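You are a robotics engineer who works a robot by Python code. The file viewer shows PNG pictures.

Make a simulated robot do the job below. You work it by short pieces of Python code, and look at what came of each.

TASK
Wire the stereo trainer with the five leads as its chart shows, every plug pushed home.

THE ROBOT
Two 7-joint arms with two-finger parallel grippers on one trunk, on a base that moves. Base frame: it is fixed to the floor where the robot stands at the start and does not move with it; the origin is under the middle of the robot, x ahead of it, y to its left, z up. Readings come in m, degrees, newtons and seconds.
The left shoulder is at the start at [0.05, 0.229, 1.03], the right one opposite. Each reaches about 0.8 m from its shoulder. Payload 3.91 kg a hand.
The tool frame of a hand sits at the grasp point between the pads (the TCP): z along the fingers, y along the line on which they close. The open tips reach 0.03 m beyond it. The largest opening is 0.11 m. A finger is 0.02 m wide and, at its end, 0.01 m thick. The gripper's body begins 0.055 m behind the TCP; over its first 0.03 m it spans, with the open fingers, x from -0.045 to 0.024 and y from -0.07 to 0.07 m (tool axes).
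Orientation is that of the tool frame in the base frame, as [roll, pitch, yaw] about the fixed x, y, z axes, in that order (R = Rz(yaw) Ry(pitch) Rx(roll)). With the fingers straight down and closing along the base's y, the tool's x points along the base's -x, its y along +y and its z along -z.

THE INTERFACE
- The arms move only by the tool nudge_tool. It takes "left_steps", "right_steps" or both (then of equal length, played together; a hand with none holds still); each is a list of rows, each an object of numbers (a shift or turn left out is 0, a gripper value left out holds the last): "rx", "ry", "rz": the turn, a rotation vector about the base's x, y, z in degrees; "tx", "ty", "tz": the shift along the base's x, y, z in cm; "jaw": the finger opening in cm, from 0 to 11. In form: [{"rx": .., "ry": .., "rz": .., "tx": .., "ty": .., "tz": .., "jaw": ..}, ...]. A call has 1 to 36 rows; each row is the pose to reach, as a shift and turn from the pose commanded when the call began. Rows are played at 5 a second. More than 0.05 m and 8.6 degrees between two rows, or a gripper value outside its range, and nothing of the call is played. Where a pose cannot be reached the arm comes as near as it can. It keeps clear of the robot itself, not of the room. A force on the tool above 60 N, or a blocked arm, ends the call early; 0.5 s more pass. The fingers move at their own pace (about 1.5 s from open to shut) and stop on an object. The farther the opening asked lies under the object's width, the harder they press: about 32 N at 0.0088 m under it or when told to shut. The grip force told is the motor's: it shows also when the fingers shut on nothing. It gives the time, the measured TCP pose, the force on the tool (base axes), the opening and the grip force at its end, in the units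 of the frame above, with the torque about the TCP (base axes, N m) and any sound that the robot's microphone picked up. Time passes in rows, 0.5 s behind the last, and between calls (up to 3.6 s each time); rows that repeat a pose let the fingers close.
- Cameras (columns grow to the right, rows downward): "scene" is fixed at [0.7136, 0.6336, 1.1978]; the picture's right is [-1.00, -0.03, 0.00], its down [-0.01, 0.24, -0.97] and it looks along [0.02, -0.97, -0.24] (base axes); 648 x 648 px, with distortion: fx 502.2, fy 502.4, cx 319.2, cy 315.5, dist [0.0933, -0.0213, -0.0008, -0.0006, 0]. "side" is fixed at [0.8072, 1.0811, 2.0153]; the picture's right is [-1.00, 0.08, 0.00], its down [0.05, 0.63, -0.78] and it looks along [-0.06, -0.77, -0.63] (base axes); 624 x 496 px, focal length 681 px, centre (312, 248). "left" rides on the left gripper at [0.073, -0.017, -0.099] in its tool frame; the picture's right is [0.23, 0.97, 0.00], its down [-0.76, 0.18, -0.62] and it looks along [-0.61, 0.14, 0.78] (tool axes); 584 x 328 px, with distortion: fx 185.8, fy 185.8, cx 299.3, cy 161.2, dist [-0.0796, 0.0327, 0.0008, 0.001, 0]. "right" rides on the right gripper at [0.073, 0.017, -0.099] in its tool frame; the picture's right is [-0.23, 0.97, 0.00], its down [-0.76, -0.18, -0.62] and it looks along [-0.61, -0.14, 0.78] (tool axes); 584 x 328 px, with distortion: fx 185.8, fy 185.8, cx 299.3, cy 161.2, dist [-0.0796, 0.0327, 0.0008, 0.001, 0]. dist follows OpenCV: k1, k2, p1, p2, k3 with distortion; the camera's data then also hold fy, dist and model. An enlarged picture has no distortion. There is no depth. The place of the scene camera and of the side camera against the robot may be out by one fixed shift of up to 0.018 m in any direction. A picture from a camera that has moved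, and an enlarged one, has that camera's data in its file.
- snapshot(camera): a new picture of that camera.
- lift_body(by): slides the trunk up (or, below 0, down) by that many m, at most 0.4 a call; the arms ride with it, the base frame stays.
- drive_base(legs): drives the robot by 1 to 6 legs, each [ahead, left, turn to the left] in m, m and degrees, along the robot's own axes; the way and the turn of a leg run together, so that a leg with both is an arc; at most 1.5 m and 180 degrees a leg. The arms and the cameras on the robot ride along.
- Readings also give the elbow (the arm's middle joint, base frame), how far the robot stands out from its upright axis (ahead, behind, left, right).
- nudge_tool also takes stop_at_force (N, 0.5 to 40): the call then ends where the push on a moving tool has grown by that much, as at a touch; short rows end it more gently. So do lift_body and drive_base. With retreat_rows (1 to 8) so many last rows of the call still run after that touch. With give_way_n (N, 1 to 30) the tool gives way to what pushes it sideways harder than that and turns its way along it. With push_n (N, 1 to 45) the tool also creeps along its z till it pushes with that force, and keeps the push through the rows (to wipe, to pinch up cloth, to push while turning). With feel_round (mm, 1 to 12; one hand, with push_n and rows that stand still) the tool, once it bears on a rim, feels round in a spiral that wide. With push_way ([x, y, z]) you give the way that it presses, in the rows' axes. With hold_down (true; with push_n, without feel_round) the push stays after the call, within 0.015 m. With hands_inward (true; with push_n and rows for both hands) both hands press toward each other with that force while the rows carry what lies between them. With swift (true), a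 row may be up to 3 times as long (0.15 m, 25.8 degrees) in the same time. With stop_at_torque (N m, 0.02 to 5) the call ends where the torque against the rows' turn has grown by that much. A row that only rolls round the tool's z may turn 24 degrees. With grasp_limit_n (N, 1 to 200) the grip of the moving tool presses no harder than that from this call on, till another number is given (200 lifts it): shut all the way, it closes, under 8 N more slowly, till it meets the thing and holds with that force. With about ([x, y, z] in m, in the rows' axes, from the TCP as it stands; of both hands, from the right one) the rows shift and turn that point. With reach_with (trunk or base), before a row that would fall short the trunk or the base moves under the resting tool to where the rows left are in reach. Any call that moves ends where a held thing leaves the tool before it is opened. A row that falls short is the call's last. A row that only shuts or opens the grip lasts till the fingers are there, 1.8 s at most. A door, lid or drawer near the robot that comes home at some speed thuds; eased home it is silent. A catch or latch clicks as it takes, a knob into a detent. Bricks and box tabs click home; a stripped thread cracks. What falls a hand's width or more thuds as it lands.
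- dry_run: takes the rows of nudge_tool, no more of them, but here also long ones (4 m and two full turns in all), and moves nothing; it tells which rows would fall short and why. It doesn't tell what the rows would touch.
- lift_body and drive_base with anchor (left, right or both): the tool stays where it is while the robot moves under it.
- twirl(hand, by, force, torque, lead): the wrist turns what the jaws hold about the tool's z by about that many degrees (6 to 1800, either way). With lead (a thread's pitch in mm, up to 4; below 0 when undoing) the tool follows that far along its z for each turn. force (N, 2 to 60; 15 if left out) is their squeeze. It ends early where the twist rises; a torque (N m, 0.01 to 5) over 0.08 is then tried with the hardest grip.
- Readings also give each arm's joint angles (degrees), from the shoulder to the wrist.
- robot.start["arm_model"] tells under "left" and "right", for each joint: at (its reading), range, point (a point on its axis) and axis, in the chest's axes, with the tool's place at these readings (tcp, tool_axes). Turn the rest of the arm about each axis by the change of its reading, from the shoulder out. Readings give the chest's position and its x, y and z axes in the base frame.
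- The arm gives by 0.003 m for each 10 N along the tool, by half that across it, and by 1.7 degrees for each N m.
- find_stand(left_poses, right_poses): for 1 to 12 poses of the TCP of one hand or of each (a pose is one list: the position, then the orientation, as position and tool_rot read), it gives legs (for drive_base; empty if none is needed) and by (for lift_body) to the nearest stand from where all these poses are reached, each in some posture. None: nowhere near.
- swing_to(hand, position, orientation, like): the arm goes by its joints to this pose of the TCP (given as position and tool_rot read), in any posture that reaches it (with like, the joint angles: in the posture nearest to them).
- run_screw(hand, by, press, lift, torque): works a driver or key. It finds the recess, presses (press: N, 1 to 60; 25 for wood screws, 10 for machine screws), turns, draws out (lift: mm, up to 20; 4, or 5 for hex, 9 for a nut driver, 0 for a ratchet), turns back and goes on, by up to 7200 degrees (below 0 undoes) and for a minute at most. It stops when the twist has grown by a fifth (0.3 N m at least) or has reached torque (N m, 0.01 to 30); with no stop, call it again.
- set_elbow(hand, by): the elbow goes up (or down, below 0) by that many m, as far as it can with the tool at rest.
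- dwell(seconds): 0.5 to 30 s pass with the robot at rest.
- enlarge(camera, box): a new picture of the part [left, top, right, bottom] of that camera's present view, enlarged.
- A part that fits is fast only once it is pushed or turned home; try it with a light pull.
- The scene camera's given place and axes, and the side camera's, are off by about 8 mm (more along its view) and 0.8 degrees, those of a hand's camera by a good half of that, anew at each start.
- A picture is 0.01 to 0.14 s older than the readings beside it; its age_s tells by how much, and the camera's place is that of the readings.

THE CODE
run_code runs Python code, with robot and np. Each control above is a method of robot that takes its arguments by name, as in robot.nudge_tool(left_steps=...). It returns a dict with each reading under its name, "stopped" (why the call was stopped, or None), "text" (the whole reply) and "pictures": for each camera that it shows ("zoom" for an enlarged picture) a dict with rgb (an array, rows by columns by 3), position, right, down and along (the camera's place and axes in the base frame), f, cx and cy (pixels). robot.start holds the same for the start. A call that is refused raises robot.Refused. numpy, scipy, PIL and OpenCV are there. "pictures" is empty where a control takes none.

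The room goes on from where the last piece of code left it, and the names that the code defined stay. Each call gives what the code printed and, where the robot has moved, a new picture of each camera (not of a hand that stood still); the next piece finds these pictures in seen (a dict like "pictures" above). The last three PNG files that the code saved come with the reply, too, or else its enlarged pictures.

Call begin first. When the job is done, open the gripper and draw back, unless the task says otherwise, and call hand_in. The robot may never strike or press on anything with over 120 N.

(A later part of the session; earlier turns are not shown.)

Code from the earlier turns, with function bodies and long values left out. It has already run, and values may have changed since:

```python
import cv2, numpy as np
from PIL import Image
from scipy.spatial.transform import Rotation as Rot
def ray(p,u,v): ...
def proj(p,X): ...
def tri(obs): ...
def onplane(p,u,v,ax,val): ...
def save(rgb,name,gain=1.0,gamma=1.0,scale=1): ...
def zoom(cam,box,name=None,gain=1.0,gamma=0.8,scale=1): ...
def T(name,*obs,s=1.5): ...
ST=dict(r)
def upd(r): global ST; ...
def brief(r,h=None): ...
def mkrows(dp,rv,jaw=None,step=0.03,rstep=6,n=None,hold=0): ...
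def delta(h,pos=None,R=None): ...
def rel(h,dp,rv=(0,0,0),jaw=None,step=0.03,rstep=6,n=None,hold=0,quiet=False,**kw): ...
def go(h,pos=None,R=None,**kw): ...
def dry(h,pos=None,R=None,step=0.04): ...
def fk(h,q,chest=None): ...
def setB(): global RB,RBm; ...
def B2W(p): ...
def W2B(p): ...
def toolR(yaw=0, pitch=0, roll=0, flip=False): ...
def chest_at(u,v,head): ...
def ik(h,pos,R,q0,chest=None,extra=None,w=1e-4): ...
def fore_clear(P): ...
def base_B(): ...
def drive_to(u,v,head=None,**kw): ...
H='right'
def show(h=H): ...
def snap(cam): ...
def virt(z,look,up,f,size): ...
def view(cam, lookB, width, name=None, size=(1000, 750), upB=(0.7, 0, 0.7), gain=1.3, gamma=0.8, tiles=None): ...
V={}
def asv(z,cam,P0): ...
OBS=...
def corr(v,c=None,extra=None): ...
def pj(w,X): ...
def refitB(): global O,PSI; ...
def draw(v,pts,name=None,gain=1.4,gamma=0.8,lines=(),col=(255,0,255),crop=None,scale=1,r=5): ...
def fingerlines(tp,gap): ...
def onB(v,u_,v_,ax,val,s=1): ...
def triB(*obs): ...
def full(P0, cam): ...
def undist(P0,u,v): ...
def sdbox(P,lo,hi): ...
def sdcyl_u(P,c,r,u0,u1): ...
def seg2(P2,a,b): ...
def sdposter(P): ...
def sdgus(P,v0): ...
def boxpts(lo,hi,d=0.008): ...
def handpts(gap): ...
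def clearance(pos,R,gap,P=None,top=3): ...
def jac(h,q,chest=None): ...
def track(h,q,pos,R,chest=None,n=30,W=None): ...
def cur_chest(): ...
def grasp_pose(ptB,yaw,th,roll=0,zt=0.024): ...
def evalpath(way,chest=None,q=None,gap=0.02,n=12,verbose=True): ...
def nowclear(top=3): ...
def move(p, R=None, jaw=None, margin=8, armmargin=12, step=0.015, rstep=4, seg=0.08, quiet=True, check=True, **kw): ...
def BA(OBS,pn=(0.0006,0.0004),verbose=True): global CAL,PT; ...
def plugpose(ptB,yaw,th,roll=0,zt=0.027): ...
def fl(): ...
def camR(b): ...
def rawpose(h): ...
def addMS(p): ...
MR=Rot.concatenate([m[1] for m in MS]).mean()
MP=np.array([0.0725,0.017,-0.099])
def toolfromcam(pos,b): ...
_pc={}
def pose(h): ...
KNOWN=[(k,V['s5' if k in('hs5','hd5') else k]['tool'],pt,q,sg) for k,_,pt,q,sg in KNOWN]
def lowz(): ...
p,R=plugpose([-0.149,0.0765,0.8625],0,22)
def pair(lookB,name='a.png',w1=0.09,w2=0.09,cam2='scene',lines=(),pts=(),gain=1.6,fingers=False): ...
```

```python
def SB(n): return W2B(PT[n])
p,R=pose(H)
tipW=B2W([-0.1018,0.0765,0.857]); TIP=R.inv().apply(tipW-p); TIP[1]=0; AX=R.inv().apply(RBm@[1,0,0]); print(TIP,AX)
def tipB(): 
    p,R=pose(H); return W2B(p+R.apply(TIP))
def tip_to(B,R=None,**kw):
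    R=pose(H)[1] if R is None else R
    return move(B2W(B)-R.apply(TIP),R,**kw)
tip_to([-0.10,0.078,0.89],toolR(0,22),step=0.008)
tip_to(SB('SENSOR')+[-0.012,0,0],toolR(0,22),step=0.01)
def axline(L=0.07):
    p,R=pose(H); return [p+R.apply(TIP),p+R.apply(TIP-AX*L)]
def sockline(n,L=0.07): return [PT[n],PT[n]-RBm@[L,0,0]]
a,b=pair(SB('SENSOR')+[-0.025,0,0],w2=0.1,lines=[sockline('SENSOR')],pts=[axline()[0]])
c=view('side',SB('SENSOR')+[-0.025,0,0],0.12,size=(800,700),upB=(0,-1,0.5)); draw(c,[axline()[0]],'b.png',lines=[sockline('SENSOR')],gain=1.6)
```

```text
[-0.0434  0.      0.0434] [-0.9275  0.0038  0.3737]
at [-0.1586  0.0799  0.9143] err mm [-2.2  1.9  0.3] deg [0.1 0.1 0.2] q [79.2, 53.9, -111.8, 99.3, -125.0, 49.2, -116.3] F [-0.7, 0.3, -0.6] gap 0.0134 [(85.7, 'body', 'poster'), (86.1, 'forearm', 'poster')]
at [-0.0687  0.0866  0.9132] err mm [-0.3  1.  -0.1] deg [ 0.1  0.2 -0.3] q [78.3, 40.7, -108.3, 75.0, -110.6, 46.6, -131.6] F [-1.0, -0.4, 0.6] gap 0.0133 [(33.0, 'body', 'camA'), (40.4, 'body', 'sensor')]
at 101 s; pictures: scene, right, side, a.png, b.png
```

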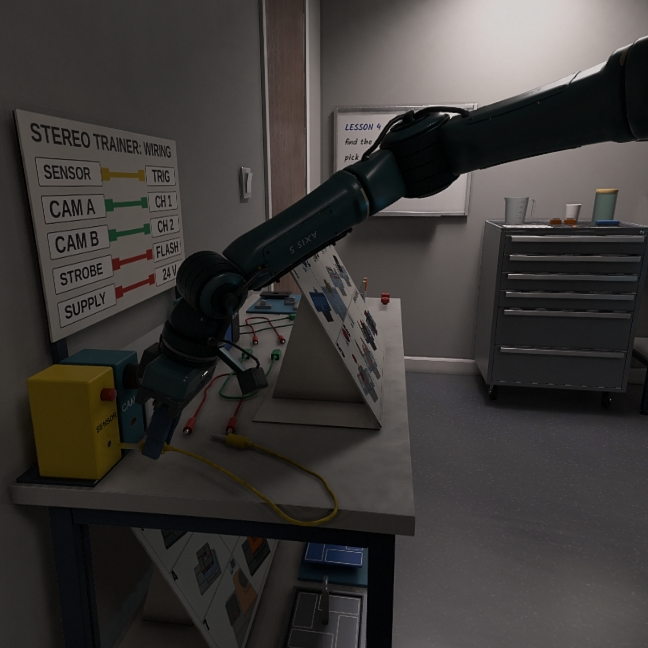

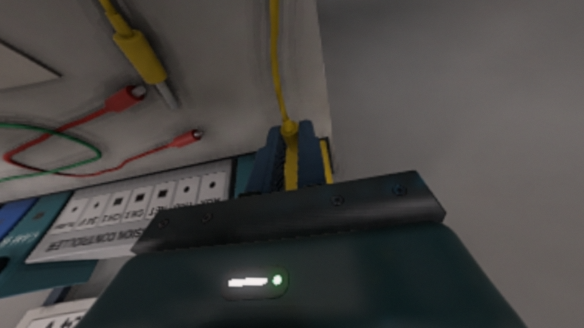

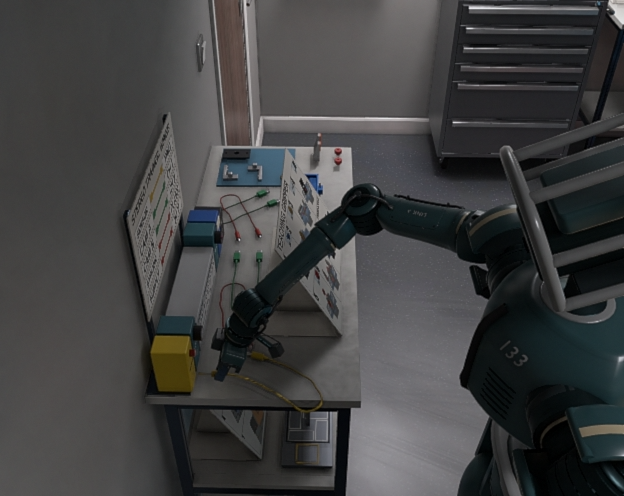

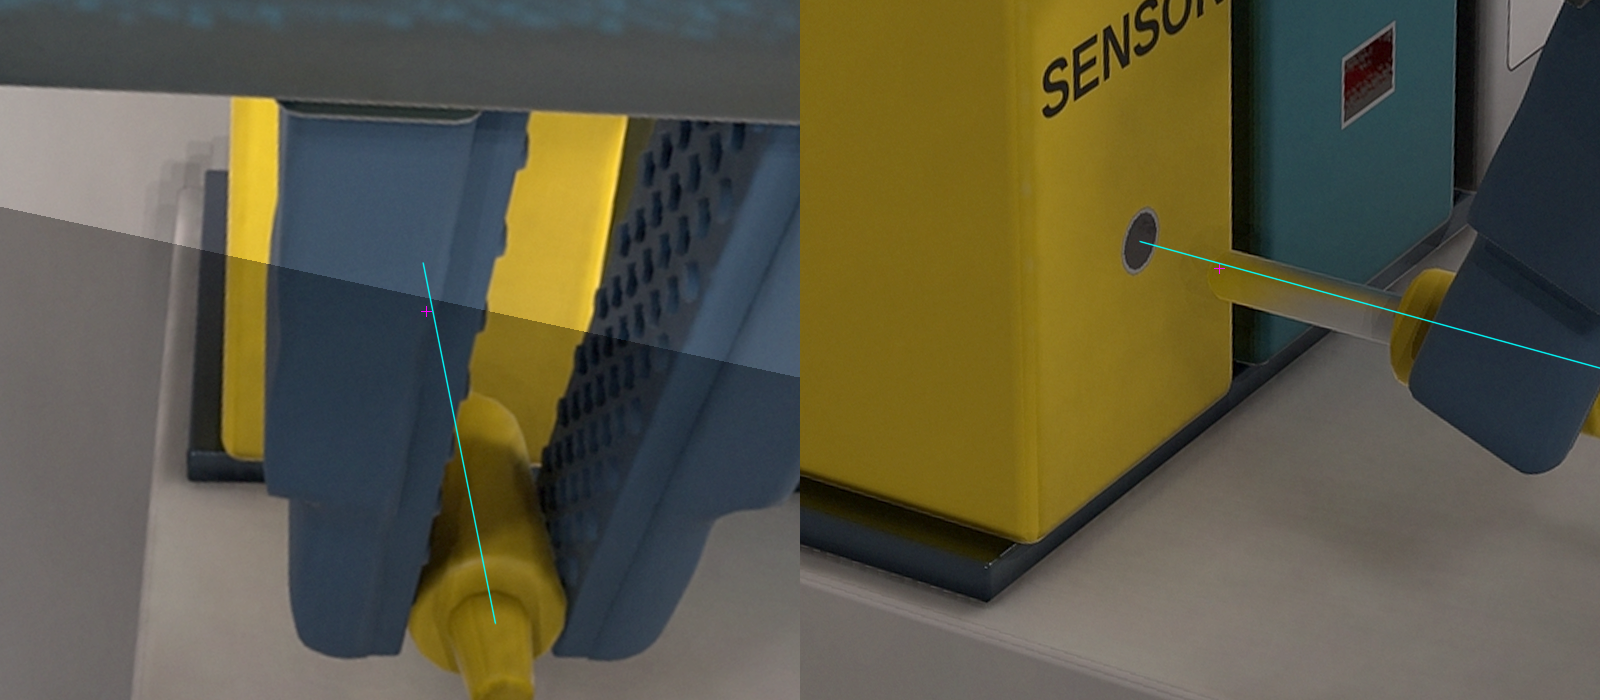

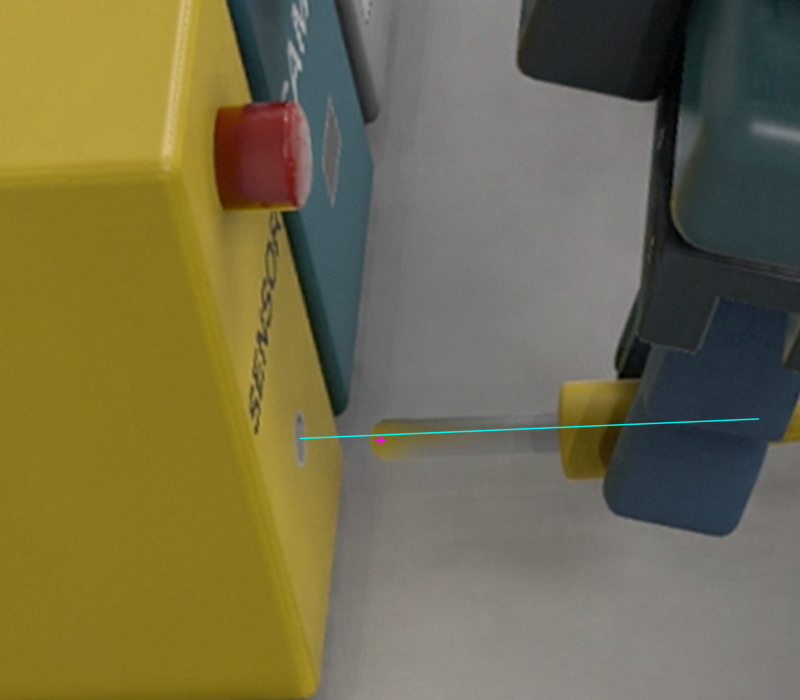

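```python
def relB(d,rv=(0,0,0),**kw): return rel(H,RBm@np.array(d,float),RBm@np.array(rv,float),**kw)
def FB(): return (np.array(ST[H+'_force'])@RBm).round(1)
def rep(r):
    extra=[l for l in r['text'].split('\n') if not l.startswith(('time','left_','right_','trunk','robot x','stands','chest','right joints','stops so'))]
    print('tip',tipB(),'F',FB(),'gap',ST[H+'_finger_gap'],extra)
r=relB([0.005,-0.0008,0.0005],n=3,quiet=True); rep(r)
r=relB([0.015,0,0],n=15,stop_at_force=5,quiet=True); rep(r)
b=view('scene',SB('SENSOR')+[-0.025,0,0],0.1,size=(800,700),upB=(0,0,1)); draw(b,[axline()[0]],'a.png',lines=[sockline('SENSOR')],gain=1.6)
```

```text
tip [-0.0074  0.0848  0.8881] F [ 0.2 -0.1 -0.5] gap 0.0133 []
tip [0.0084 0.0861 0.8904] F [-1.7  3.9  1.1] gap 0.0133 []
at 105 s; pictures: scene, right, side, a.png
```

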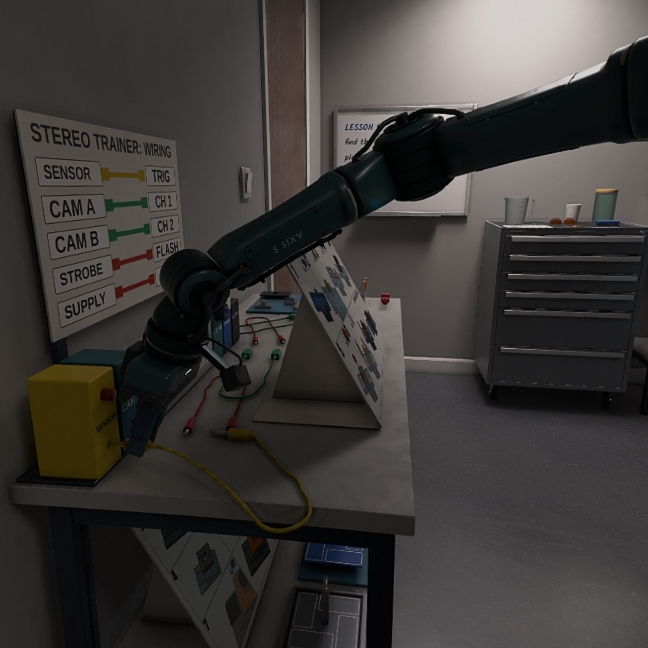

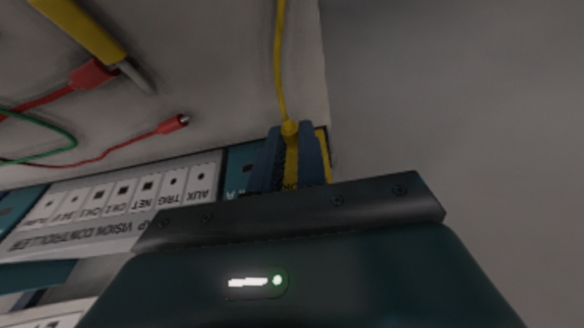

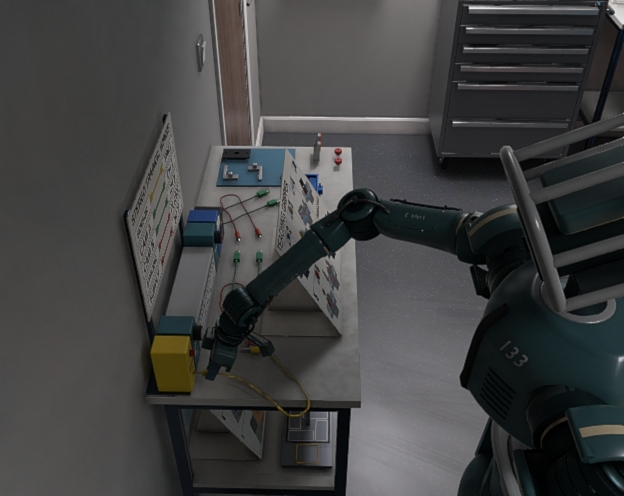

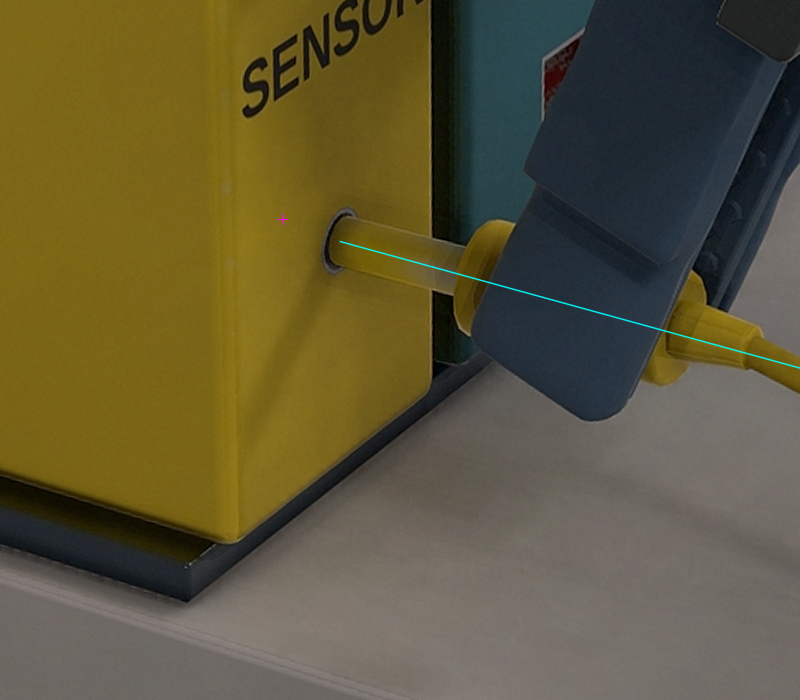

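```python
r=relB([0.0,0.0006,0.0002],n=1,hold=2,quiet=True); rep(r)
r=relB([0.012,0,0],n=12,stop_at_force=12,quiet=True); rep(r)
for i in range(7):
    r=relB([0.002,0,0],n=2,hold=2,quiet=True); rep(r)
    if FB()[0]<-14: break
b=view('scene',SB('SENSOR')+[-0.025,0,0],0.1,size=(800,700),upB=(0,0,1)); draw(b,[axline()[0]],'a.png',gain=1.6)
```

```text
tip [0.0081 0.086  0.8903] F [ 0.5  1.8 -0.7] gap 0.0133 []
tip [0.0179 0.0872 0.8902] F [-8.5  3.5  2.6] gap 0.0133 []
tip [0.0192 0.0869 0.8903] F [-10.6   2.8   4.1] gap 0.0133 []
tip [0.0187 0.086  0.8896] F [-12.    2.7   4.6] gap 0.0133 []
tip [0.0228 0.0865 0.8902] F [-8.7  1.7  3.2] gap 0.0133 []
tip [0.0248 0.0866 0.89  ] F [-9.5  1.3  3.4] gap 0.0133 []
tip [0.0281 0.0857 0.89  ] F [-9.2  1.5  4.3] gap 0.0133 []
tip [0.0285 0.0859 0.8892] F [-10.3   1.2   3.4] gap 0.0133 ['heard: snap']
tip [0.0287 0.0865 0.8894] F [-14.4   1.6   5.5] gap 0.0133 []
at 115 s; pictures: scene, right, side, a.png
```

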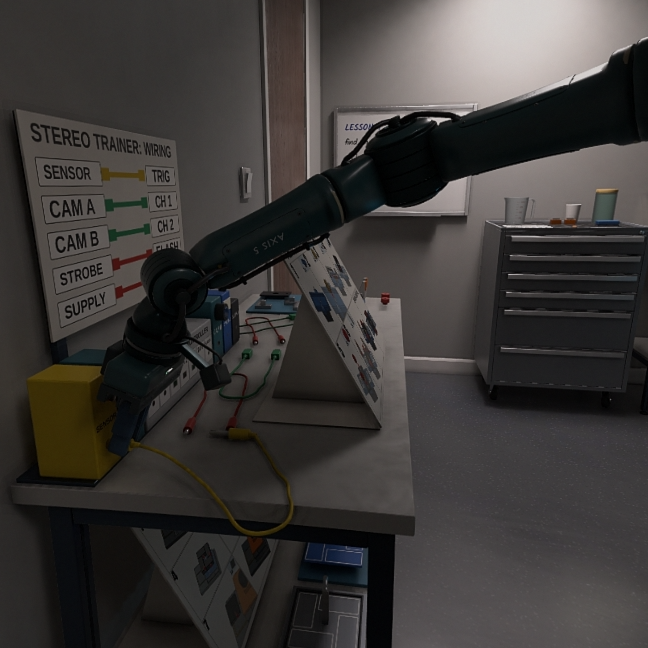

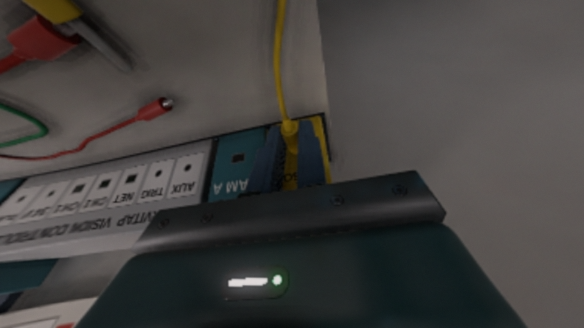

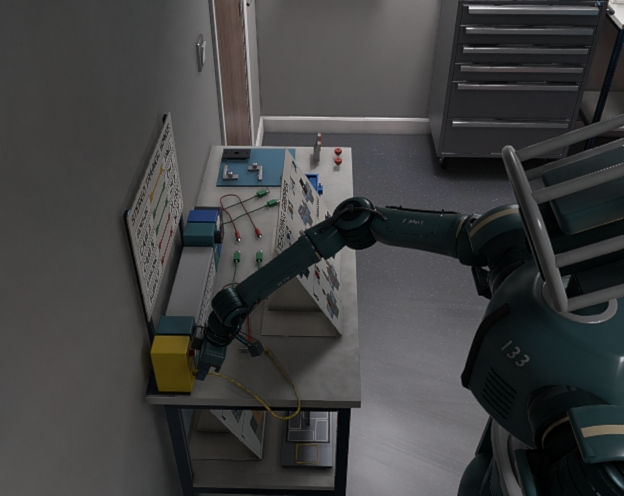

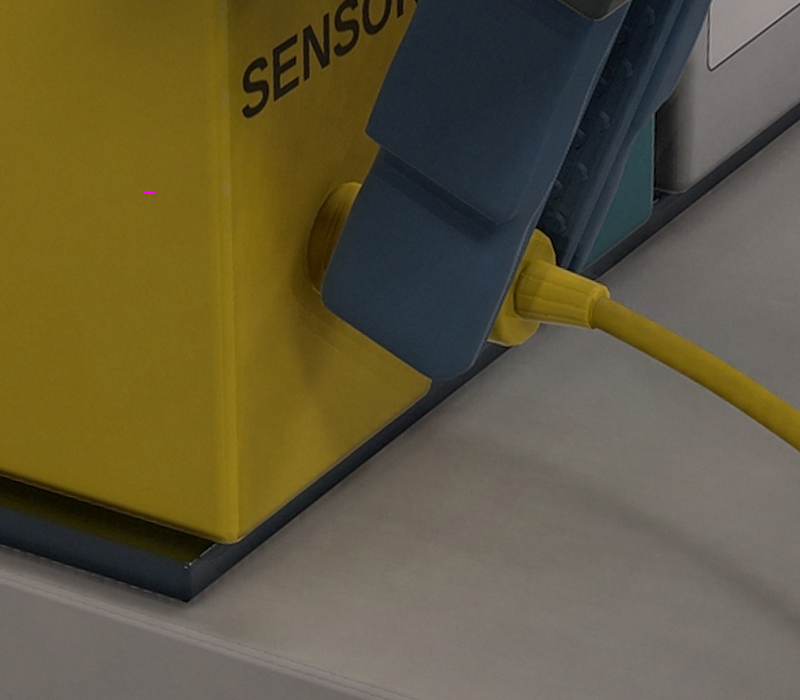

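```python
r=relB([0.0015,0,0],n=2,hold=2,quiet=True); rep(r)
r=relB([-0.005,0,0],n=3,hold=3,quiet=True); rep(r)
for i in range(4):
    if FB()[0]>2: break
    r=relB([-0.0008,0,0],n=1,hold=3,quiet=True); rep(r)
r=relB([0.001,0,0],n=1,hold=2,quiet=True); rep(r)
r=rel(H,[0,0,0],jaw=2.6,n=1,hold=2,quiet=True); rep(r)
p,R=pose(H)
move(p+RBm@[-0.02,0,0.035],R,margin=3,step=0.006)
move(pose(H)[0]+RBm@[-0.04,0,0.08],R)
b=view('scene',SB('SENSOR')+[-0.015,0,0],0.08,size=(800,700),upB=(0,0,1)); c=view('right',[-0.1,0.03,0.86],0.3,size=(800,700))
Image.fromarray(np.hstack([draw(b,[],gain=1.6),draw(c,[],gain=1.6)])).save('a.png')
```

```text
tip [0.0293 0.087  0.8897] F [-17.7   3.3   4.7] gap 0.0133 []
tip [0.0291 0.0865 0.8893] F [-7.3  1.1  2.7] gap 0.0133 []
tip [0.0292 0.0859 0.8902] F [-5.8  2.8  3.1] gap 0.0133 []
tip [0.0292 0.0859 0.8902] F [-2.8  4.   2.2] gap 0.0133 []
tip [0.0289 0.087  0.8907] F [-0.7  4.5  1.7] gap 0.0133 []
tip [0.0289 0.0869 0.8907] F [1.  3.8 0. ] gap 0.0133 []
tip [0.0288 0.0869 0.8906] F [-0.4  4.4  0.4] gap 0.0133 []
tip [0.0288 0.0837 0.8891] F [ 0.1 -0.9 -1.1] gap 0.0262 []
at [-0.0466  0.0847  0.9488] err mm [1.  0.8 0.5] deg [-0.1  0.1  0.1] q [81.9, 39.7, -107.5, 72.3, -105.4, 49.4, -136.6] F [-1.0, -0.2, 0.7] gap 0.0262 [(21.8, 'fingers', 'camA'), (24.4, 'fingers', 'sensor')]
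at [-0.0861  0.0841  1.0285] err mm [ 0.5 -0.6 -0.3] deg [-0.  -0.1  0.1] q [91.0, 49.1, -106.0, 90.2, -106.4, 59.4, -131.1] F [0.7, -0.1, -0.4] gap 0.0262 [(63.6, 'fingers', 'camA'), (68.8, 'fingers', 'sensor')]
at 127 s; pictures: scene, right, side, a.png
```

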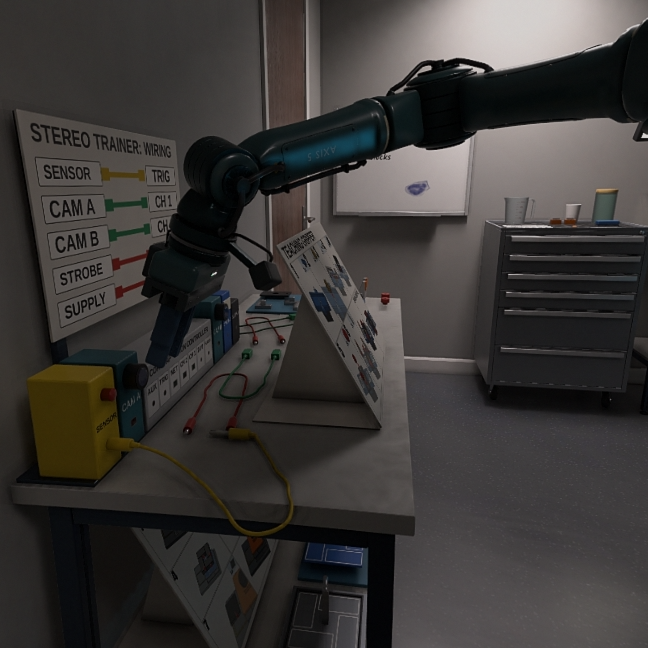

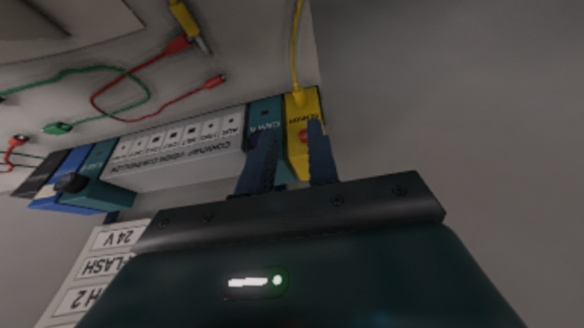

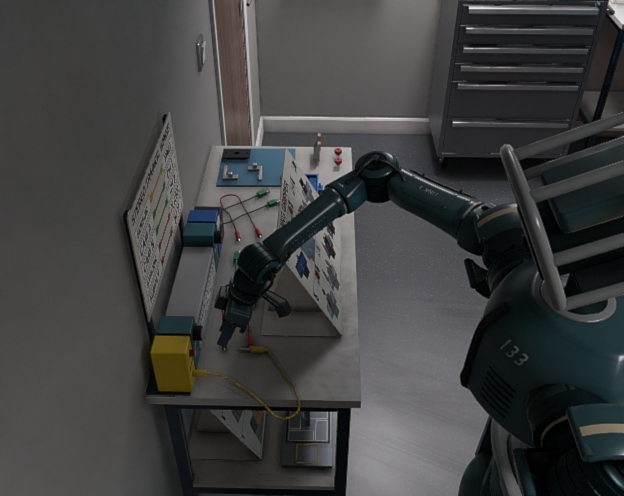

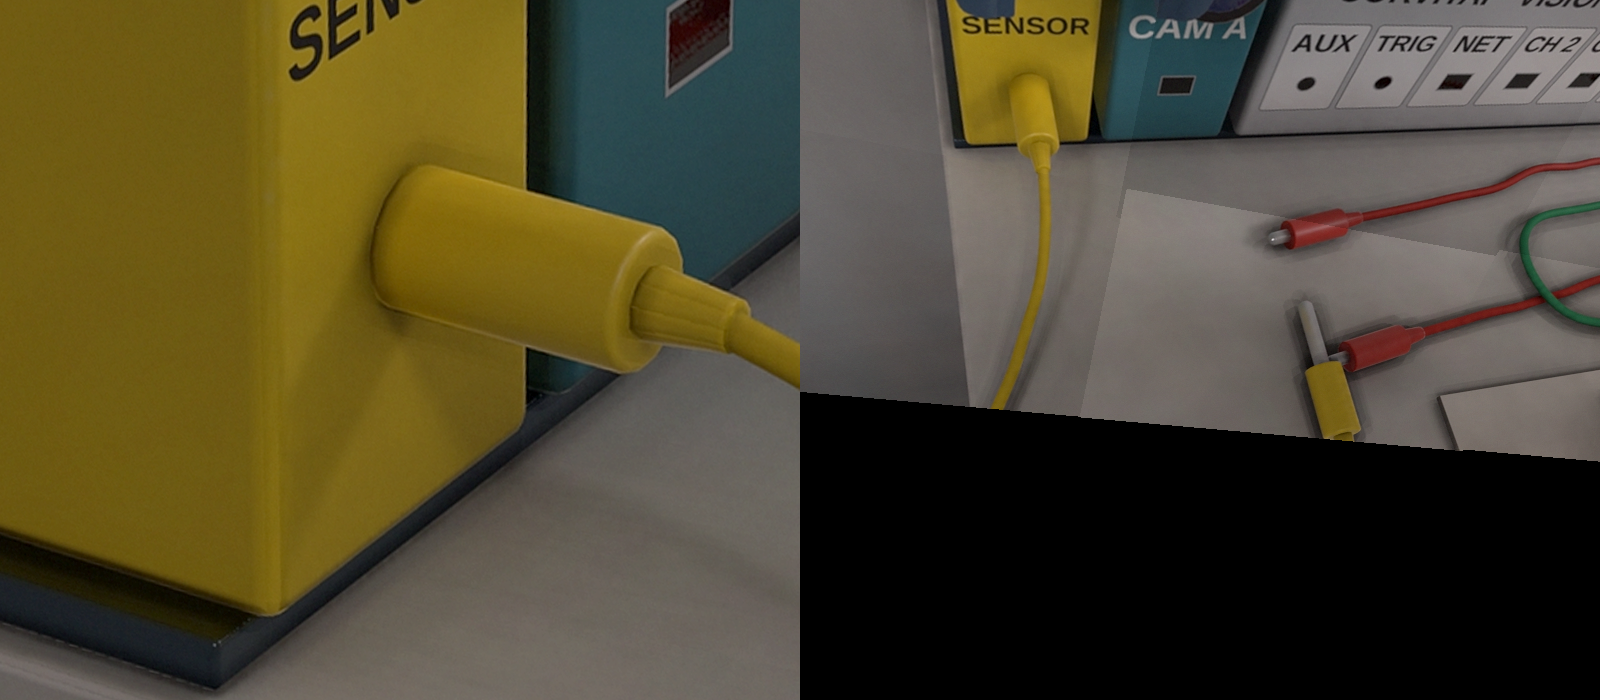

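```python
move(B2W([-0.16,0.085,1.27]),toolR(-20,5))
q0=np.array([115,55,-110,85,-80,95,-90.])
for head,v0 in [(55,-0.45),(65,-0.52),(75,-0.55),(75,-0.62),(90,-0.62),(90,-0.7)]:
    ch=chest_at(-0.655,v0,head); print(head,v0)
    q,_=ik(H,*plugpose([-0.07,-0.3,1.2],0,0),q0,ch)
    evalpath([('above',plugpose([-0.053,-0.35,1.15],-90,8,-8)),('g1L',plugpose([-0.053,-0.35,0.857],-90,8,-8)),('up',plugpose([-0.075,-0.3,0.98],-90,8,0)),('turn',plugpose([-0.05,-0.2,0.98],0,8,0)),('CH2',plugpose([-0.018,-0.14,0.89],0,8)),
      ('up',plugpose([-0.06,-0.25,1.05],0,8,0)),('up',plugpose([-0.09,-0.35,1.05],-90,22,0)),('g1R',plugpose([-0.104,-0.35,0.857],-90,22,0)),('up',plugpose([-0.07,-0.35,0.95],-90,22,0)),('pre',plugpose([-0.04,-0.308,0.89],0,22,0)),('CAMB',plugpose([-0.018,-0.308,0.89],0,22))],ch,q,n=6)
```

```text
83.  -75.  104.  -15.] elb [-0.12 -0.6   1.34] [(61.2, 'body', 'chart')] [(88.2, 'forearm', 'wall')]
   g1L      err 0.000 [  86.   61. -129.   71.  -70.   61.  -23.] elb [-0.12 -0.53  1.26] [(-20.5, 'body', 'strobe')] [(66.2, 'forearm', 'chart')]
   up       err 0.000 [ 106.   62. -129.   87.  -81.   74.   -5.] elb [-0.12 -0.54  1.31] [(-6.2, 'body', 'strobe')] [(82.1, 'forearm', 'poster')]
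   turn     err 0.000 [  99.   50. -123.   73.  -84.   67.  -93.] elb [-0.13 -0.48  1.3 ] [(2.3, 'camera', 'poster')] [(75.3, 'forearm', 'poster')]
   CH2      err 0.000 [  79.   29. -117.   30.  -74.   63. -113.] elb [-0.19 -0.38  1.22] [(17.7, 'forearm', 'poster')] [(17.7, 'forearm', 'poster')]
   up       err 0.000 [ 113.   61. -125.   88.  -87.   76.  -90.] elb [-0.12 -0.54  1.33] [(2.9, 'camera', 'poster')] [(68.8, 'forearm', 'poster')]
   up       err 0.000 [ 117.   63. -132.   92.  -79.   95.   -2.] elb [-0.12 -0.56  1.34] [(23.0, 'body', 'poster')] []
   g1R      err 0.000 [  89.   52. -134.   79.  -81.   68.   -1.] elb [-0.13 -0.49  1.26] [(15.6, 'forearm', 'poster')] [(15.6, 'forearm', 'poster')]
   up       err 0.000 [ 103.   58. -134.   83.  -80.   80.   -6.] elb [-0.12 -0.52  1.3 ] [(17.3, 'body', 'camB')] [(29.8, 'forearm', 'poster')]
   pre      err 0.000 [ 100.   60. -142.   94. -115.   53.  -66.] elb [-0.12 -0.53  1.29] [(3.0, 'wrist', 'poster')] [(8.4, 'forearm', 'poster')]
   CAMB     err 0.000 [ 100.   60. -141.   90. -112.   51.  -71.] elb [-0.12 -0.53  1.29] [(5.0, 'body', 'strobe')] [(14.8, 'forearm', 'poster')]
75 -0.55
   above    err 0.000 [ 131.   85. -120.   86.  -81.  111.  -13.] elb [-0.11 -0.6   1.3 ] [(61.2, 'body', 'chart')] [(88.2, 'forearm', 'wall')]
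   g1L      err 0.000 [  93.   71. -139.   74.  -67.   57.  -23.] elb [-0.11 -0.52  1.27] [(-20.5, 'body', 'strobe')] [(66.2, 'forearm', 'chart')]
   up       err 0.000 [ 116.   74. -138.   90.  -83.   75.   -3.] elb [-0.11 -0.55  1.31] [(-6.2, 'body', 'strobe')] [(82.1, 'forearm', 'poster')]
   turn     err 0.000 [ 107.   61. -132.   77.  -83.   65.  -92.] elb [-0.13 -0.47  1.31] [(2.3, 'camera', 'poster')] [(75.3, 'forearm', 'poster')]
   CH2      err 0.000 [  83.   41. -125.   39.  -69.   59. -110.] elb [-0.17 -0.38  1.24] [(22.5, 'camera', 'gusN')] [(33.3, 'forearm', 'poster')]
   up       err 0.000 [ 124.   73. -135.   92.  -89.   77.  -89.] elb [-0.11 -0.54  1.33] [(2.9, 'camera', 'poster')] [(72.3, 'forearm', 'poster')]
   up       err 0.000 [ 127.   76. -139.   95.  -83.   98.   -1.] elb [-0.11 -0.56  1.32] [(23.0, 'body', 'poster')] []
   g1R      err 0.000 [  95.   61. -143.   83.  -78.   64.    0.] elb [-0.12 -0.47  1.28] [(18.0, 'forearm', 'poster')] [(18.0, 'forearm', 'poster')]
   up       err 0.000 [ 111.   70. -143.   86.  -81.   80.   -5.] elb [-0.11 -0.52  1.31] [(17.3, 'body', 'camB')] [(31.6, 'forearm', 'poster')]
   pre      err 0.000 [ 106.   71. -147.   97. -117.   54.  -65.] elb [-0.11 -0.53  1.29] [(3.0, 'wrist', 'poster')] [(9.3, 'forearm', 'poster')]
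   CAMB     err 0.000 [ 106.   72. -147.   93. -114.   52.  -70.] elb [-0.11 -0.53  1.29] [(5.0, 'body', 'strobe')] [(15.7, 'forearm', 'poster')]
75 -0.62
   above    err 0.000 [ 122.   71. -118.   74.  -75.  105.  -14.] elb [-0.12 -0.6   1.33] [(61.2, 'body', 'chart')] [(88.2, 'forearm', 'wall')]
   g1L      err 0.000 [  83.   60. -125.   61.  -65.   63.  -24.] elb [-0.13 -0.54  1.25] [(-20.5, 'body', 'strobe')] [(66.2, 'forearm', 'chart')]
   up       err 0.000 [ 103.   62. -127.   75.  -77.   75.   -6.] elb [-0.12 -0.55  1.31] [(-6.2, 'body', 'strobe')] [(82.1, 'forearm', 'poster')]
   turn     err 0.000 [  95.   48. -120.   57.  -81.   69.  -98.] elb [-0.15 -0.48  1.29] [(2.3, 'camera', 'poster')] [(75.3, 'forearm', 'poster')]
   CH2      err 0.032 [  75.   25. -113.    7.  -70.   69. -122.] elb [-0.24 -0.39  1.2 ] [(-0.2, 'forearm', 'poster')] [(-0.2, 'forearm', 'poster')]
   up       err 0.165 [  77.   25. -120.    7.  -63.   69. -122.] elb [-0.24 -0.39  1.2 ] [(0.6, 'camera', 'poster')] [(5.0, 'forearm', 'poster')]
   up       err 0.390 [  75.   25. -122.    7.  -59.   69. -122.] elb [-0.24 -0.39  1.2 ] [(-3.9, 'forearm', 'poster')] [(-3.9, 'forearm', 'poster')]
   g1R      err 0.328 [  73.   25. -124.    7.  -52.   69. -122.] elb [-0.24 -0.4   1.18] [(-21.6, 'forearm', 'poster')] [(-21.6, 'forearm', 'poster')]
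   up       err 0.334 [  70.   25. -125.    7.  -48.   69. -122.] elb [-0.24 -0.4   1.17] [(-36.4, 'forearm', 'poster')] [(-36.4, 'forearm', 'poster')]
   pre      err 0.161 [  61.   25.  -90.    7.  -93.   52. -122.] elb [-0.25 -0.42  1.14] [(-51.7, 'forearm', 'poster')] [(-51.7, 'forearm', 'poster')]
   CAMB     err 0.159 [  61.   25.  -90.    7.  -93.   52. -122.] elb [-0.25 -0.42  1.14] [(-51.6, 'forearm', 'poster')] [(-51.6, 'forearm', 'poster')]
90 -0.62
   above    err 0.000 [ 78.  99. -65.  84. -84. 113. -13.] elb [-0.12 -0.6   1.29] [(61.2, 'body', 'chart')] [(88.2, 'forearm', 'wall')]
   g1L      err 0.000 [  59.   86. -100.   71.  -71.   61.  -23.] elb [-0.12 -0.54  1.26] [(-20.5, 'body', 'strobe')] [(66.2, 'forearm', 'chart')]
   up       err 0.000 [ 72.  91. -88.  87. -89.  82.  -4.] elb [-0.12 -0.56  1.28] [(-6.2, 'body', 'strobe')] [(82.1, 'forearm', 'poster')]
   turn     err 0.000 [ 75.  78. -87.  73. -98.  77. -93.] elb [-0.13 -0.49  1.26] [(2.3, 'camera', 'poster')] [(75.1, 'elbow', 'poster')]
   CH2      err 0.000 [  67.   54.  -87.   31.  -91.   67. -112.] elb [-0.19 -0.39  1.2 ] [(11.2, 'forearm', 'poster')] [(11.2, 'forearm', 'poster')]
   up       err 0.000 [ 81.  90. -84.  89. -98.  87. -91.] elb [-0.12 -0.55  1.28] [(2.9, 'camera', 'poster')] [(55.7, 'elbow', 'poster')]
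   up       err 0.000 [ 80.  93. -86.  92. -90. 106.  -1.] elb [-0.12 -0.57  1.28] [(23.0, 'body', 'poster')] []
   g1R      err 0.000 [  63.   80. -102.   80.  -88.   74.   -0.] elb [-0.12 -0.51  1.24] [(15.5, 'forearm', 'poster')] [(15.5, 'forearm', 'poster')]
   up       err 0.000 [ 72.  88. -96.  83. -90.  89.  -5.] elb [-0.12 -0.54  1.27] [(17.3, 'body', 'camB')] [(29.1, 'forearm', 'poster')]
   pre      err 0.000 [  66.   90. -102.   94. -119.   59.  -70.] elb [-0.12 -0.55  1.27] [(3.0, 'wrist', 'poster')] [(8.9, 'forearm', 'poster')]
   CAMB     err 0.000 [  66.   89. -102.   90. -117.   57.  -74.] elb [-0.12 -0.55  1.27] [(5.0, 'body', 'strobe')] [(14.8, 'forearm', 'poster')]
90 -0.7
   above    err 0.000 [ 122.   83. -111.   68.  -85.  111.  -14.] elb [-0.12 -0.6   1.3 ] [(61.2, 'body', 'chart')] [(88.2, 'forearm', 'wall')]
   g1L      err 0.000 [  81.   70. -128.   54.  -57.   62.  -28.] elb [-0.14 -0.53  1.25] [(-20.5, 'body', 'strobe')] [(66.2, 'forearm', 'chart')]
   up       err 0.000 [ 106.   73. -129.   69.  -78.   77.   -8.] elb [-0.13 -0.55  1.3 ] [(-6.2, 'body', 'strobe')] [(82.1, 'forearm', 'poster')]
   turn     err 0.000 [  95.   58. -122.   48.  -77.   70. -102.] elb [-0.17 -0.47  1.28] [(2.3, 'camera', 'poster')] [(75.2, 'forearm', 'poster')]
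   CH2      err 0.048 [  71.   40.  -90.    8.  -86.   69. -121.] elb [-0.24 -0.41  1.2 ] [(-6.2, 'forearm', 'poster')] [(-6.2, 'forearm', 'poster')]
   up       err 0.099 [  86.   40.  -93.    8.  -91.   83. -121.] elb [-0.24 -0.4   1.26] [(-3.3, 'camera', 'poster')] [(22.8, 'forearm', 'poster')]
   up       err 0.293 [  77.   40.  -86.    8. -103.   87. -106.] elb [-0.24 -0.4   1.23] [(24.0, 'body', 'poster')] [(35.0, 'forearm', 'poster')]
   g1R      err 0.212 [  68.   40.  -61.    8. -117.   87.  -81.] elb [-0.24 -0.41  1.2 ] [(-14.4, 'forearm', 'poster')] [(-14.4, 'forearm', 'poster')]
   up       err 0.172 [  66.   41.  -68.    8. -109.   88.  -73.] elb [-0.24 -0.42  1.19] [(-16.9, 'forearm', 'poster')] [(-16.9, 'forearm', 'poster')]
   pre      err 0.106 [  64.   38.  -30.    8. -158.   88.  -96.] elb [-0.24 -0.42  1.18] [(-21.3, 'forearm', 'poster')] [(-21.3, 'forearm', 'poster')]
   CAMB     err 0.094 [  64.   37.  -29.    8. -158.   88. -109.] elb [-0.25 -0.42  1.18] [(-25.7, 'forearm', 'poster')] [(-25.7, 'forearm', 'poster')]
at 134 s; pictures: scene, right, side
```

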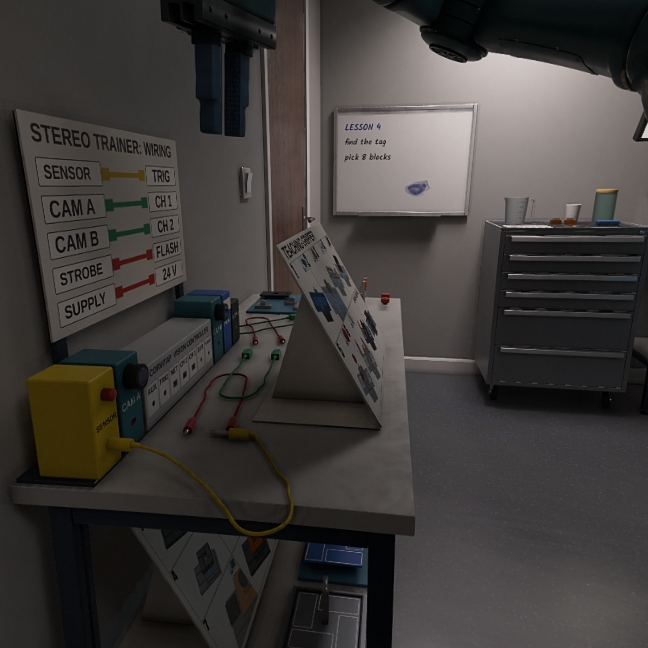

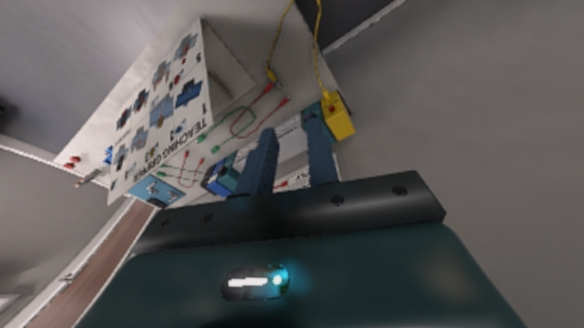

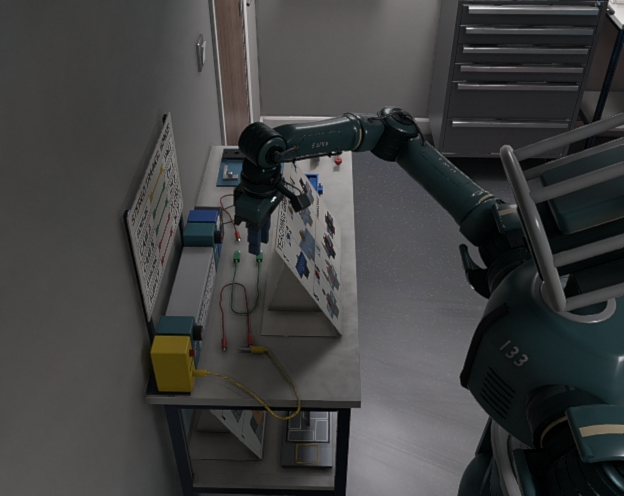

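```python
for head,v0 in [(65,-0.45),(75,-0.48),(85,-0.5)]:
    ch=chest_at(-0.655,v0,head); print(head,v0)
    q,_=ik(H,*plugpose([-0.07,-0.3,1.2],0,0),q0,ch)
    evalpath([('above',plugpose([-0.053,-0.35,1.1],-90,8,8)),('g1L',plugpose([-0.053,-0.35,0.857],-90,8,8)),('up',plugpose([-0.075,-0.3,0.93],-90,8,0)),('turn',plugpose([-0.05,-0.22,0.93],0,8,0)),('CH2',plugpose([-0.018,-0.14,0.89],0,8)),
      ('up',plugpose([-0.05,-0.25,0.94],0,8,0)),('up',plugpose([-0.09,-0.35,0.94],-90,22,0)),('g1R',plugpose([-0.104,-0.35,0.857],-90,22,-3)),('up',plugpose([-0.07,-0.35,0.92],-90,22,0)),('pre',plugpose([-0.034,-0.308,0.89],0,22,0)),('CAMB',plugpose([-0.018,-0.308,0.89],0,22))],ch,q,n=6)
```

```text
65 -0.45
   above    err 0.000 [ 118.   90. -112.  108.  -97.  103.   -7.] elb [-0.14 -0.61  1.28] [(70.9, 'body', 'poster')] [(138.6, 'upper', 'poster')]
   g1L      err 0.000 [  92.   75. -133.   95. -104.   57.    3.] elb [-0.12 -0.54  1.27] [(-8.4, 'body', 'camB')] [(34.2, 'forearm', 'poster')]
   up       err 0.000 [ 100.   74. -127.   95.  -90.   70.   -5.] elb [-0.12 -0.53  1.29] [(-6.5, 'body', 'camB')] [(40.9, 'forearm', 'poster')]
   turn     err 0.000 [  98.   64. -127.   88.  -94.   61.  -89.] elb [-0.12 -0.48  1.29] [(27.1, 'camera', 'poster')] [(51.1, 'forearm', 'poster')]
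   CH2      err 0.000 [  86.   46. -122.   59.  -82.   57. -101.] elb [-0.14 -0.38  1.25] [(21.3, 'camera', 'gusN')] [(51.6, 'forearm', 'poster')]
   up       err 0.000 [ 102.   70. -128.   94.  -97.   62.  -89.] elb [-0.12 -0.51  1.29] [(22.1, 'camera', 'poster')] [(57.7, 'forearm', 'poster')]
   up       err 0.000 [ 101.   73. -129.   98.  -91.   83.   -1.] elb [-0.12 -0.53  1.29] [(26.7, 'wrist', 'poster')] [(36.6, 'forearm', 'poster')]
   g1R      err 0.000 [  88.   65. -131.   89.  -88.   69.   -3.] elb [-0.12 -0.49  1.26] [(20.6, 'body', 'camB')] [(26.2, 'forearm', 'poster')]
   up       err 0.000 [  98.   71. -130.   92.  -90.   79.   -5.] elb [-0.12 -0.52  1.28] [(5.1, 'body', 'camB')] [(34.9, 'forearm', 'poster')]
   pre      err 0.000 [ 100.   75. -139.  103. -124.   56.  -70.] elb [-0.12 -0.54  1.28] [(8.9, 'wrist', 'poster')] [(13.7, 'forearm', 'poster')]
   CAMB     err 0.000 [ 100.   75. -139.  100. -122.   54.  -73.] elb [-0.12 -0.54  1.28] [(5.0, 'body', 'strobe')] [(18.0, 'forearm', 'poster')]
75 -0.48
   above    err 0.000 [ 81. 102. -76. 111. -95. 101.  -7.] elb [-0.14 -0.61  1.29] [(70.9, 'body', 'poster')] [(129.3, 'upper', 'poster')]
   g1L      err 0.000 [  63.   88. -103.   97. -107.   58.    3.] elb [-0.12 -0.55  1.26] [(-8.4, 'body', 'camB')] [(34.6, 'forearm', 'poster')]
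   up       err 0.000 [ 71.  88. -96.  98. -95.  74.  -4.] elb [-0.11 -0.54  1.27] [(-6.5, 'body', 'camB')] [(40.9, 'forearm', 'poster')]
   turn     err 0.000 [  74.   79.  -96.   91. -102.   68.  -89.] elb [-0.11 -0.5   1.26] [(27.1, 'camera', 'poster')] [(51.0, 'forearm', 'poster')]
   CH2      err 0.000 [ 71.  61. -95.  63. -97.  65. -99.] elb [-0.13 -0.4   1.22] [(21.3, 'camera', 'gusN')] [(41.8, 'elbow', 'poster')]
   up       err 0.000 [  74.   85.  -96.   97. -103.   69.  -89.] elb [-0.11 -0.53  1.27] [(22.1, 'camera', 'poster')] [(57.4, 'forearm', 'poster')]
   up       err 0.000 [ 72.  87. -97. 100. -96.  88.  -1.] elb [-0.11 -0.54  1.27] [(26.7, 'wrist', 'poster')] [(36.6, 'forearm', 'poster')]
   g1R      err 0.000 [  64.   79. -103.   92.  -94.   74.   -2.] elb [-0.11 -0.5   1.24] [(20.6, 'body', 'camB')] [(26.3, 'forearm', 'poster')]
   up       err 0.000 [ 71.  85. -99.  94. -96.  84.  -4.] elb [-0.11 -0.53  1.26] [(5.1, 'body', 'camB')] [(34.4, 'forearm', 'poster')]
   pre      err 0.000 [  67.   89. -104.  105. -127.   59.  -72.] elb [-0.12 -0.55  1.27] [(8.9, 'wrist', 'poster')] [(13.6, 'forearm', 'poster')]
   CAMB     err 0.000 [  67.   89. -104.  102. -125.   58.  -75.] elb [-0.12 -0.55  1.27] [(5.0, 'body', 'strobe')] [(17.8, 'forearm', 'poster')]
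85 -0.5
   above    err 0.000 [ 84. 116. -80. 112. -95. 100.  -9.] elb [-0.15 -0.61  1.3 ] [(70.9, 'body', 'poster')] [(129.0, 'upper', 'poster')]
   g1L      err 0.000 [  76.  100. -120.   99. -106.   54.    3.] elb [-0.12 -0.53  1.28] [(-8.4, 'body', 'camB')] [(35.0, 'forearm', 'poster')]
   up       err 0.000 [  83.  101. -109.  100.  -94.   72.   -5.] elb [-0.12 -0.54  1.28] [(-6.5, 'body', 'camB')] [(41.0, 'forearm', 'poster')]
   turn     err 0.000 [  83.   92. -108.   94. -100.   65.  -89.] elb [-0.11 -0.49  1.27] [(27.1, 'camera', 'poster')] [(51.1, 'forearm', 'poster')]
   CH2      err 0.000 [  78.   73. -109.   68.  -90.   59.  -98.] elb [-0.12 -0.39  1.25] [(21.3, 'camera', 'gusN')] [(57.4, 'forearm', 'poster')]
   up       err 0.000 [  84.   98. -108.   99. -102.   66.  -90.] elb [-0.12 -0.52  1.28] [(22.1, 'camera', 'poster')] [(57.7, 'forearm', 'poster')]
   up       err 0.000 [  83.  100. -111.  103.  -96.   85.   -2.] elb [-0.12 -0.54  1.28] [(26.7, 'wrist', 'poster')] [(36.6, 'forearm', 'poster')]
   g1R      err 0.000 [  77.   90. -121.   94.  -91.   68.   -2.] elb [-0.11 -0.48  1.27] [(20.6, 'body', 'camB')] [(27.7, 'forearm', 'poster')]
   up       err 0.000 [  83.   98. -114.   97.  -95.   81.   -5.] elb [-0.12 -0.52  1.28] [(5.1, 'body', 'camB')] [(35.6, 'forearm', 'poster')]
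   pre      err 0.000 [  76.  101. -116.  107. -127.   56.  -70.] elb [-0.12 -0.54  1.28] [(8.9, 'wrist', 'poster')] [(13.4, 'forearm', 'poster')]
   CAMB     err 0.000 [  76.  101. -116.  104. -125.   54.  -73.] elb [-0.12 -0.54  1.28] [(5.0, 'body', 'strobe')] [(17.6, 'forearm', 'poster')]
at 134 s; pictures: none, as the robot has not moved
```

```python
r=drive_to(-0.76,0.34)
r=drive_to(-0.76,-0.49,80)
r=drive_to(-0.66,-0.49); show(); print(nowclear())
```

```text
base [-0.758  0.347  0.937] stopped None
base [-0.765 -0.508 80.137] stopped None
base [-0.663 -0.49  80.137] stopped None
tcpB [-0.3052 -0.0522  1.2704] elbB [-0.179 -0.32   1.384] wristB [-0.313 -0.062  1.461] poster clear 0.254 chestB [-0.66  -0.491  1.286]
[(157.5, 'fingers', 'poster'), (189.6, 'upper', 'poster'), (191.7, 'elbow', 'poster')]
at 148 s; pictures: scene, right, left, side
```

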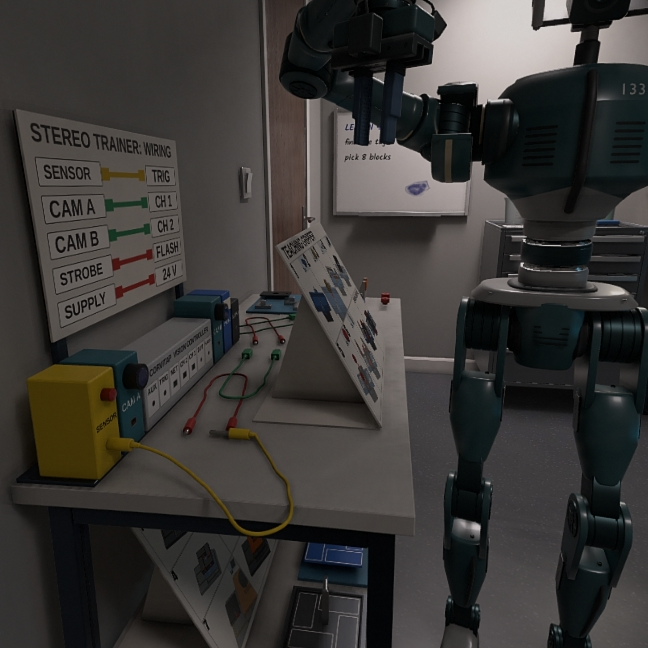

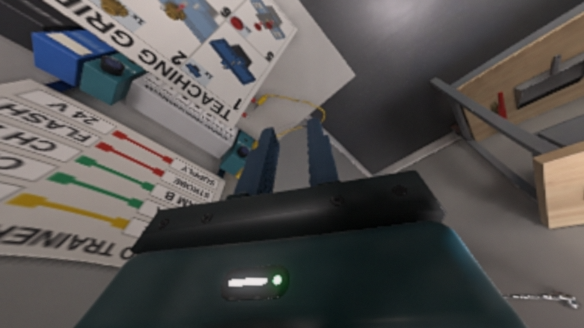

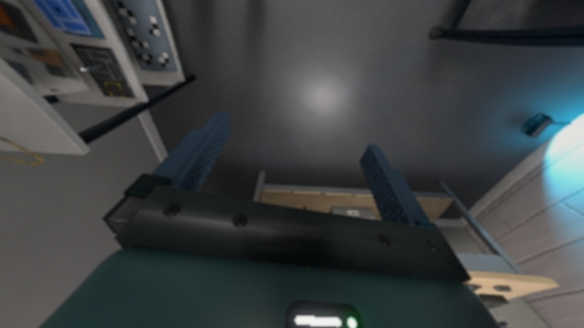

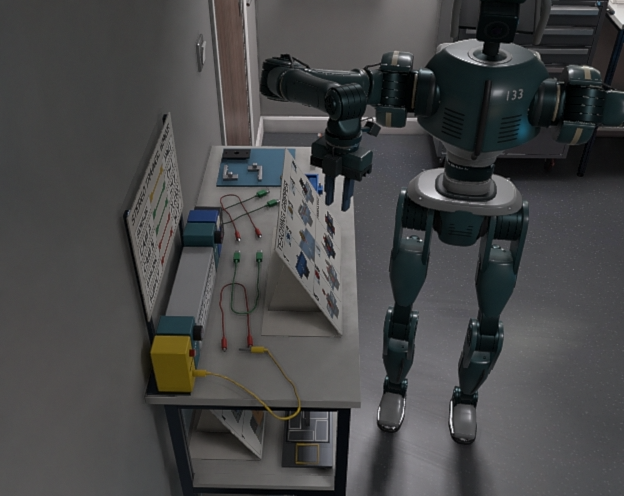

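```python
move(B2W([-0.09,-0.25,1.2]),toolR(20,0),step=0.025,rstep=6)
move(B2W([-0.07,-0.42,1.1]),toolR(55,0),jaw=9,step=0.025,rstep=6)
move(B2W([-0.08,-0.46,0.96]),toolR(62,12,-10))
V['g1']=view('right',[-0.075,-0.37,0.857],0.13,'a.png',size=(1000,700),upB=(0,0.5,1),gain=1.5)
```

```text
at [-0.0912 -0.2489  1.2005] err mm [-1.2  1.1  0.5] deg [ 0.1 -0.1  0.2] q [115.3, 92.9, -94.6, 100.2, -87.6, 110.5, -112.1] F [-0.3, -0.1, -0.4] gap 0.0262 [(80.6, 'fingers', 'poster'), (107.6, 'elbow', 'poster')]
at [-0.0746 -0.4193  1.0987] err mm [-4.6  0.7 -1.3] deg [ 0.   0.  -0.2] q [97.4, 126.7, -91.7, 115.7, -92.2, 95.8, -165.5] F [-0.3, -0.3, 0.2] gap 0.0897 [(40.8, 'fingers', 'poster'), (49.6, 'body', 'poster')]
NOT MOVED (piece 1/2): [(0.1, 'wrist', 'poster'), (6.2, 'forearm', 'poster'), (6.5, 'camera', 'poster')] err 0.000 [  99.  140. -121.  122. -122.   63. -171.]
Traceback (most recent call last):
  File "code43", line 4, in <module>
    move(B2W([-0.08,-0.46,0.96]),toolR(62,12,-10))
    ~~~~^^^^^^^^^^^^^^^^^^^^^^^^^^^^^^^^^^^^^^^^^^
  File "code26", line 17, in move
    print('NOT MOVED (piece %d/%d):'%(i,ns),bad[:3],'err %.3f'%err,o[-1][0].round(0)); raise RuntimeError('unsafe')
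                                                                                       ^^^^^^^^^^^^^^^^^^^^^^^^^^^^
RuntimeError: unsafe
at 156 s; pictures: scene, right, side
```

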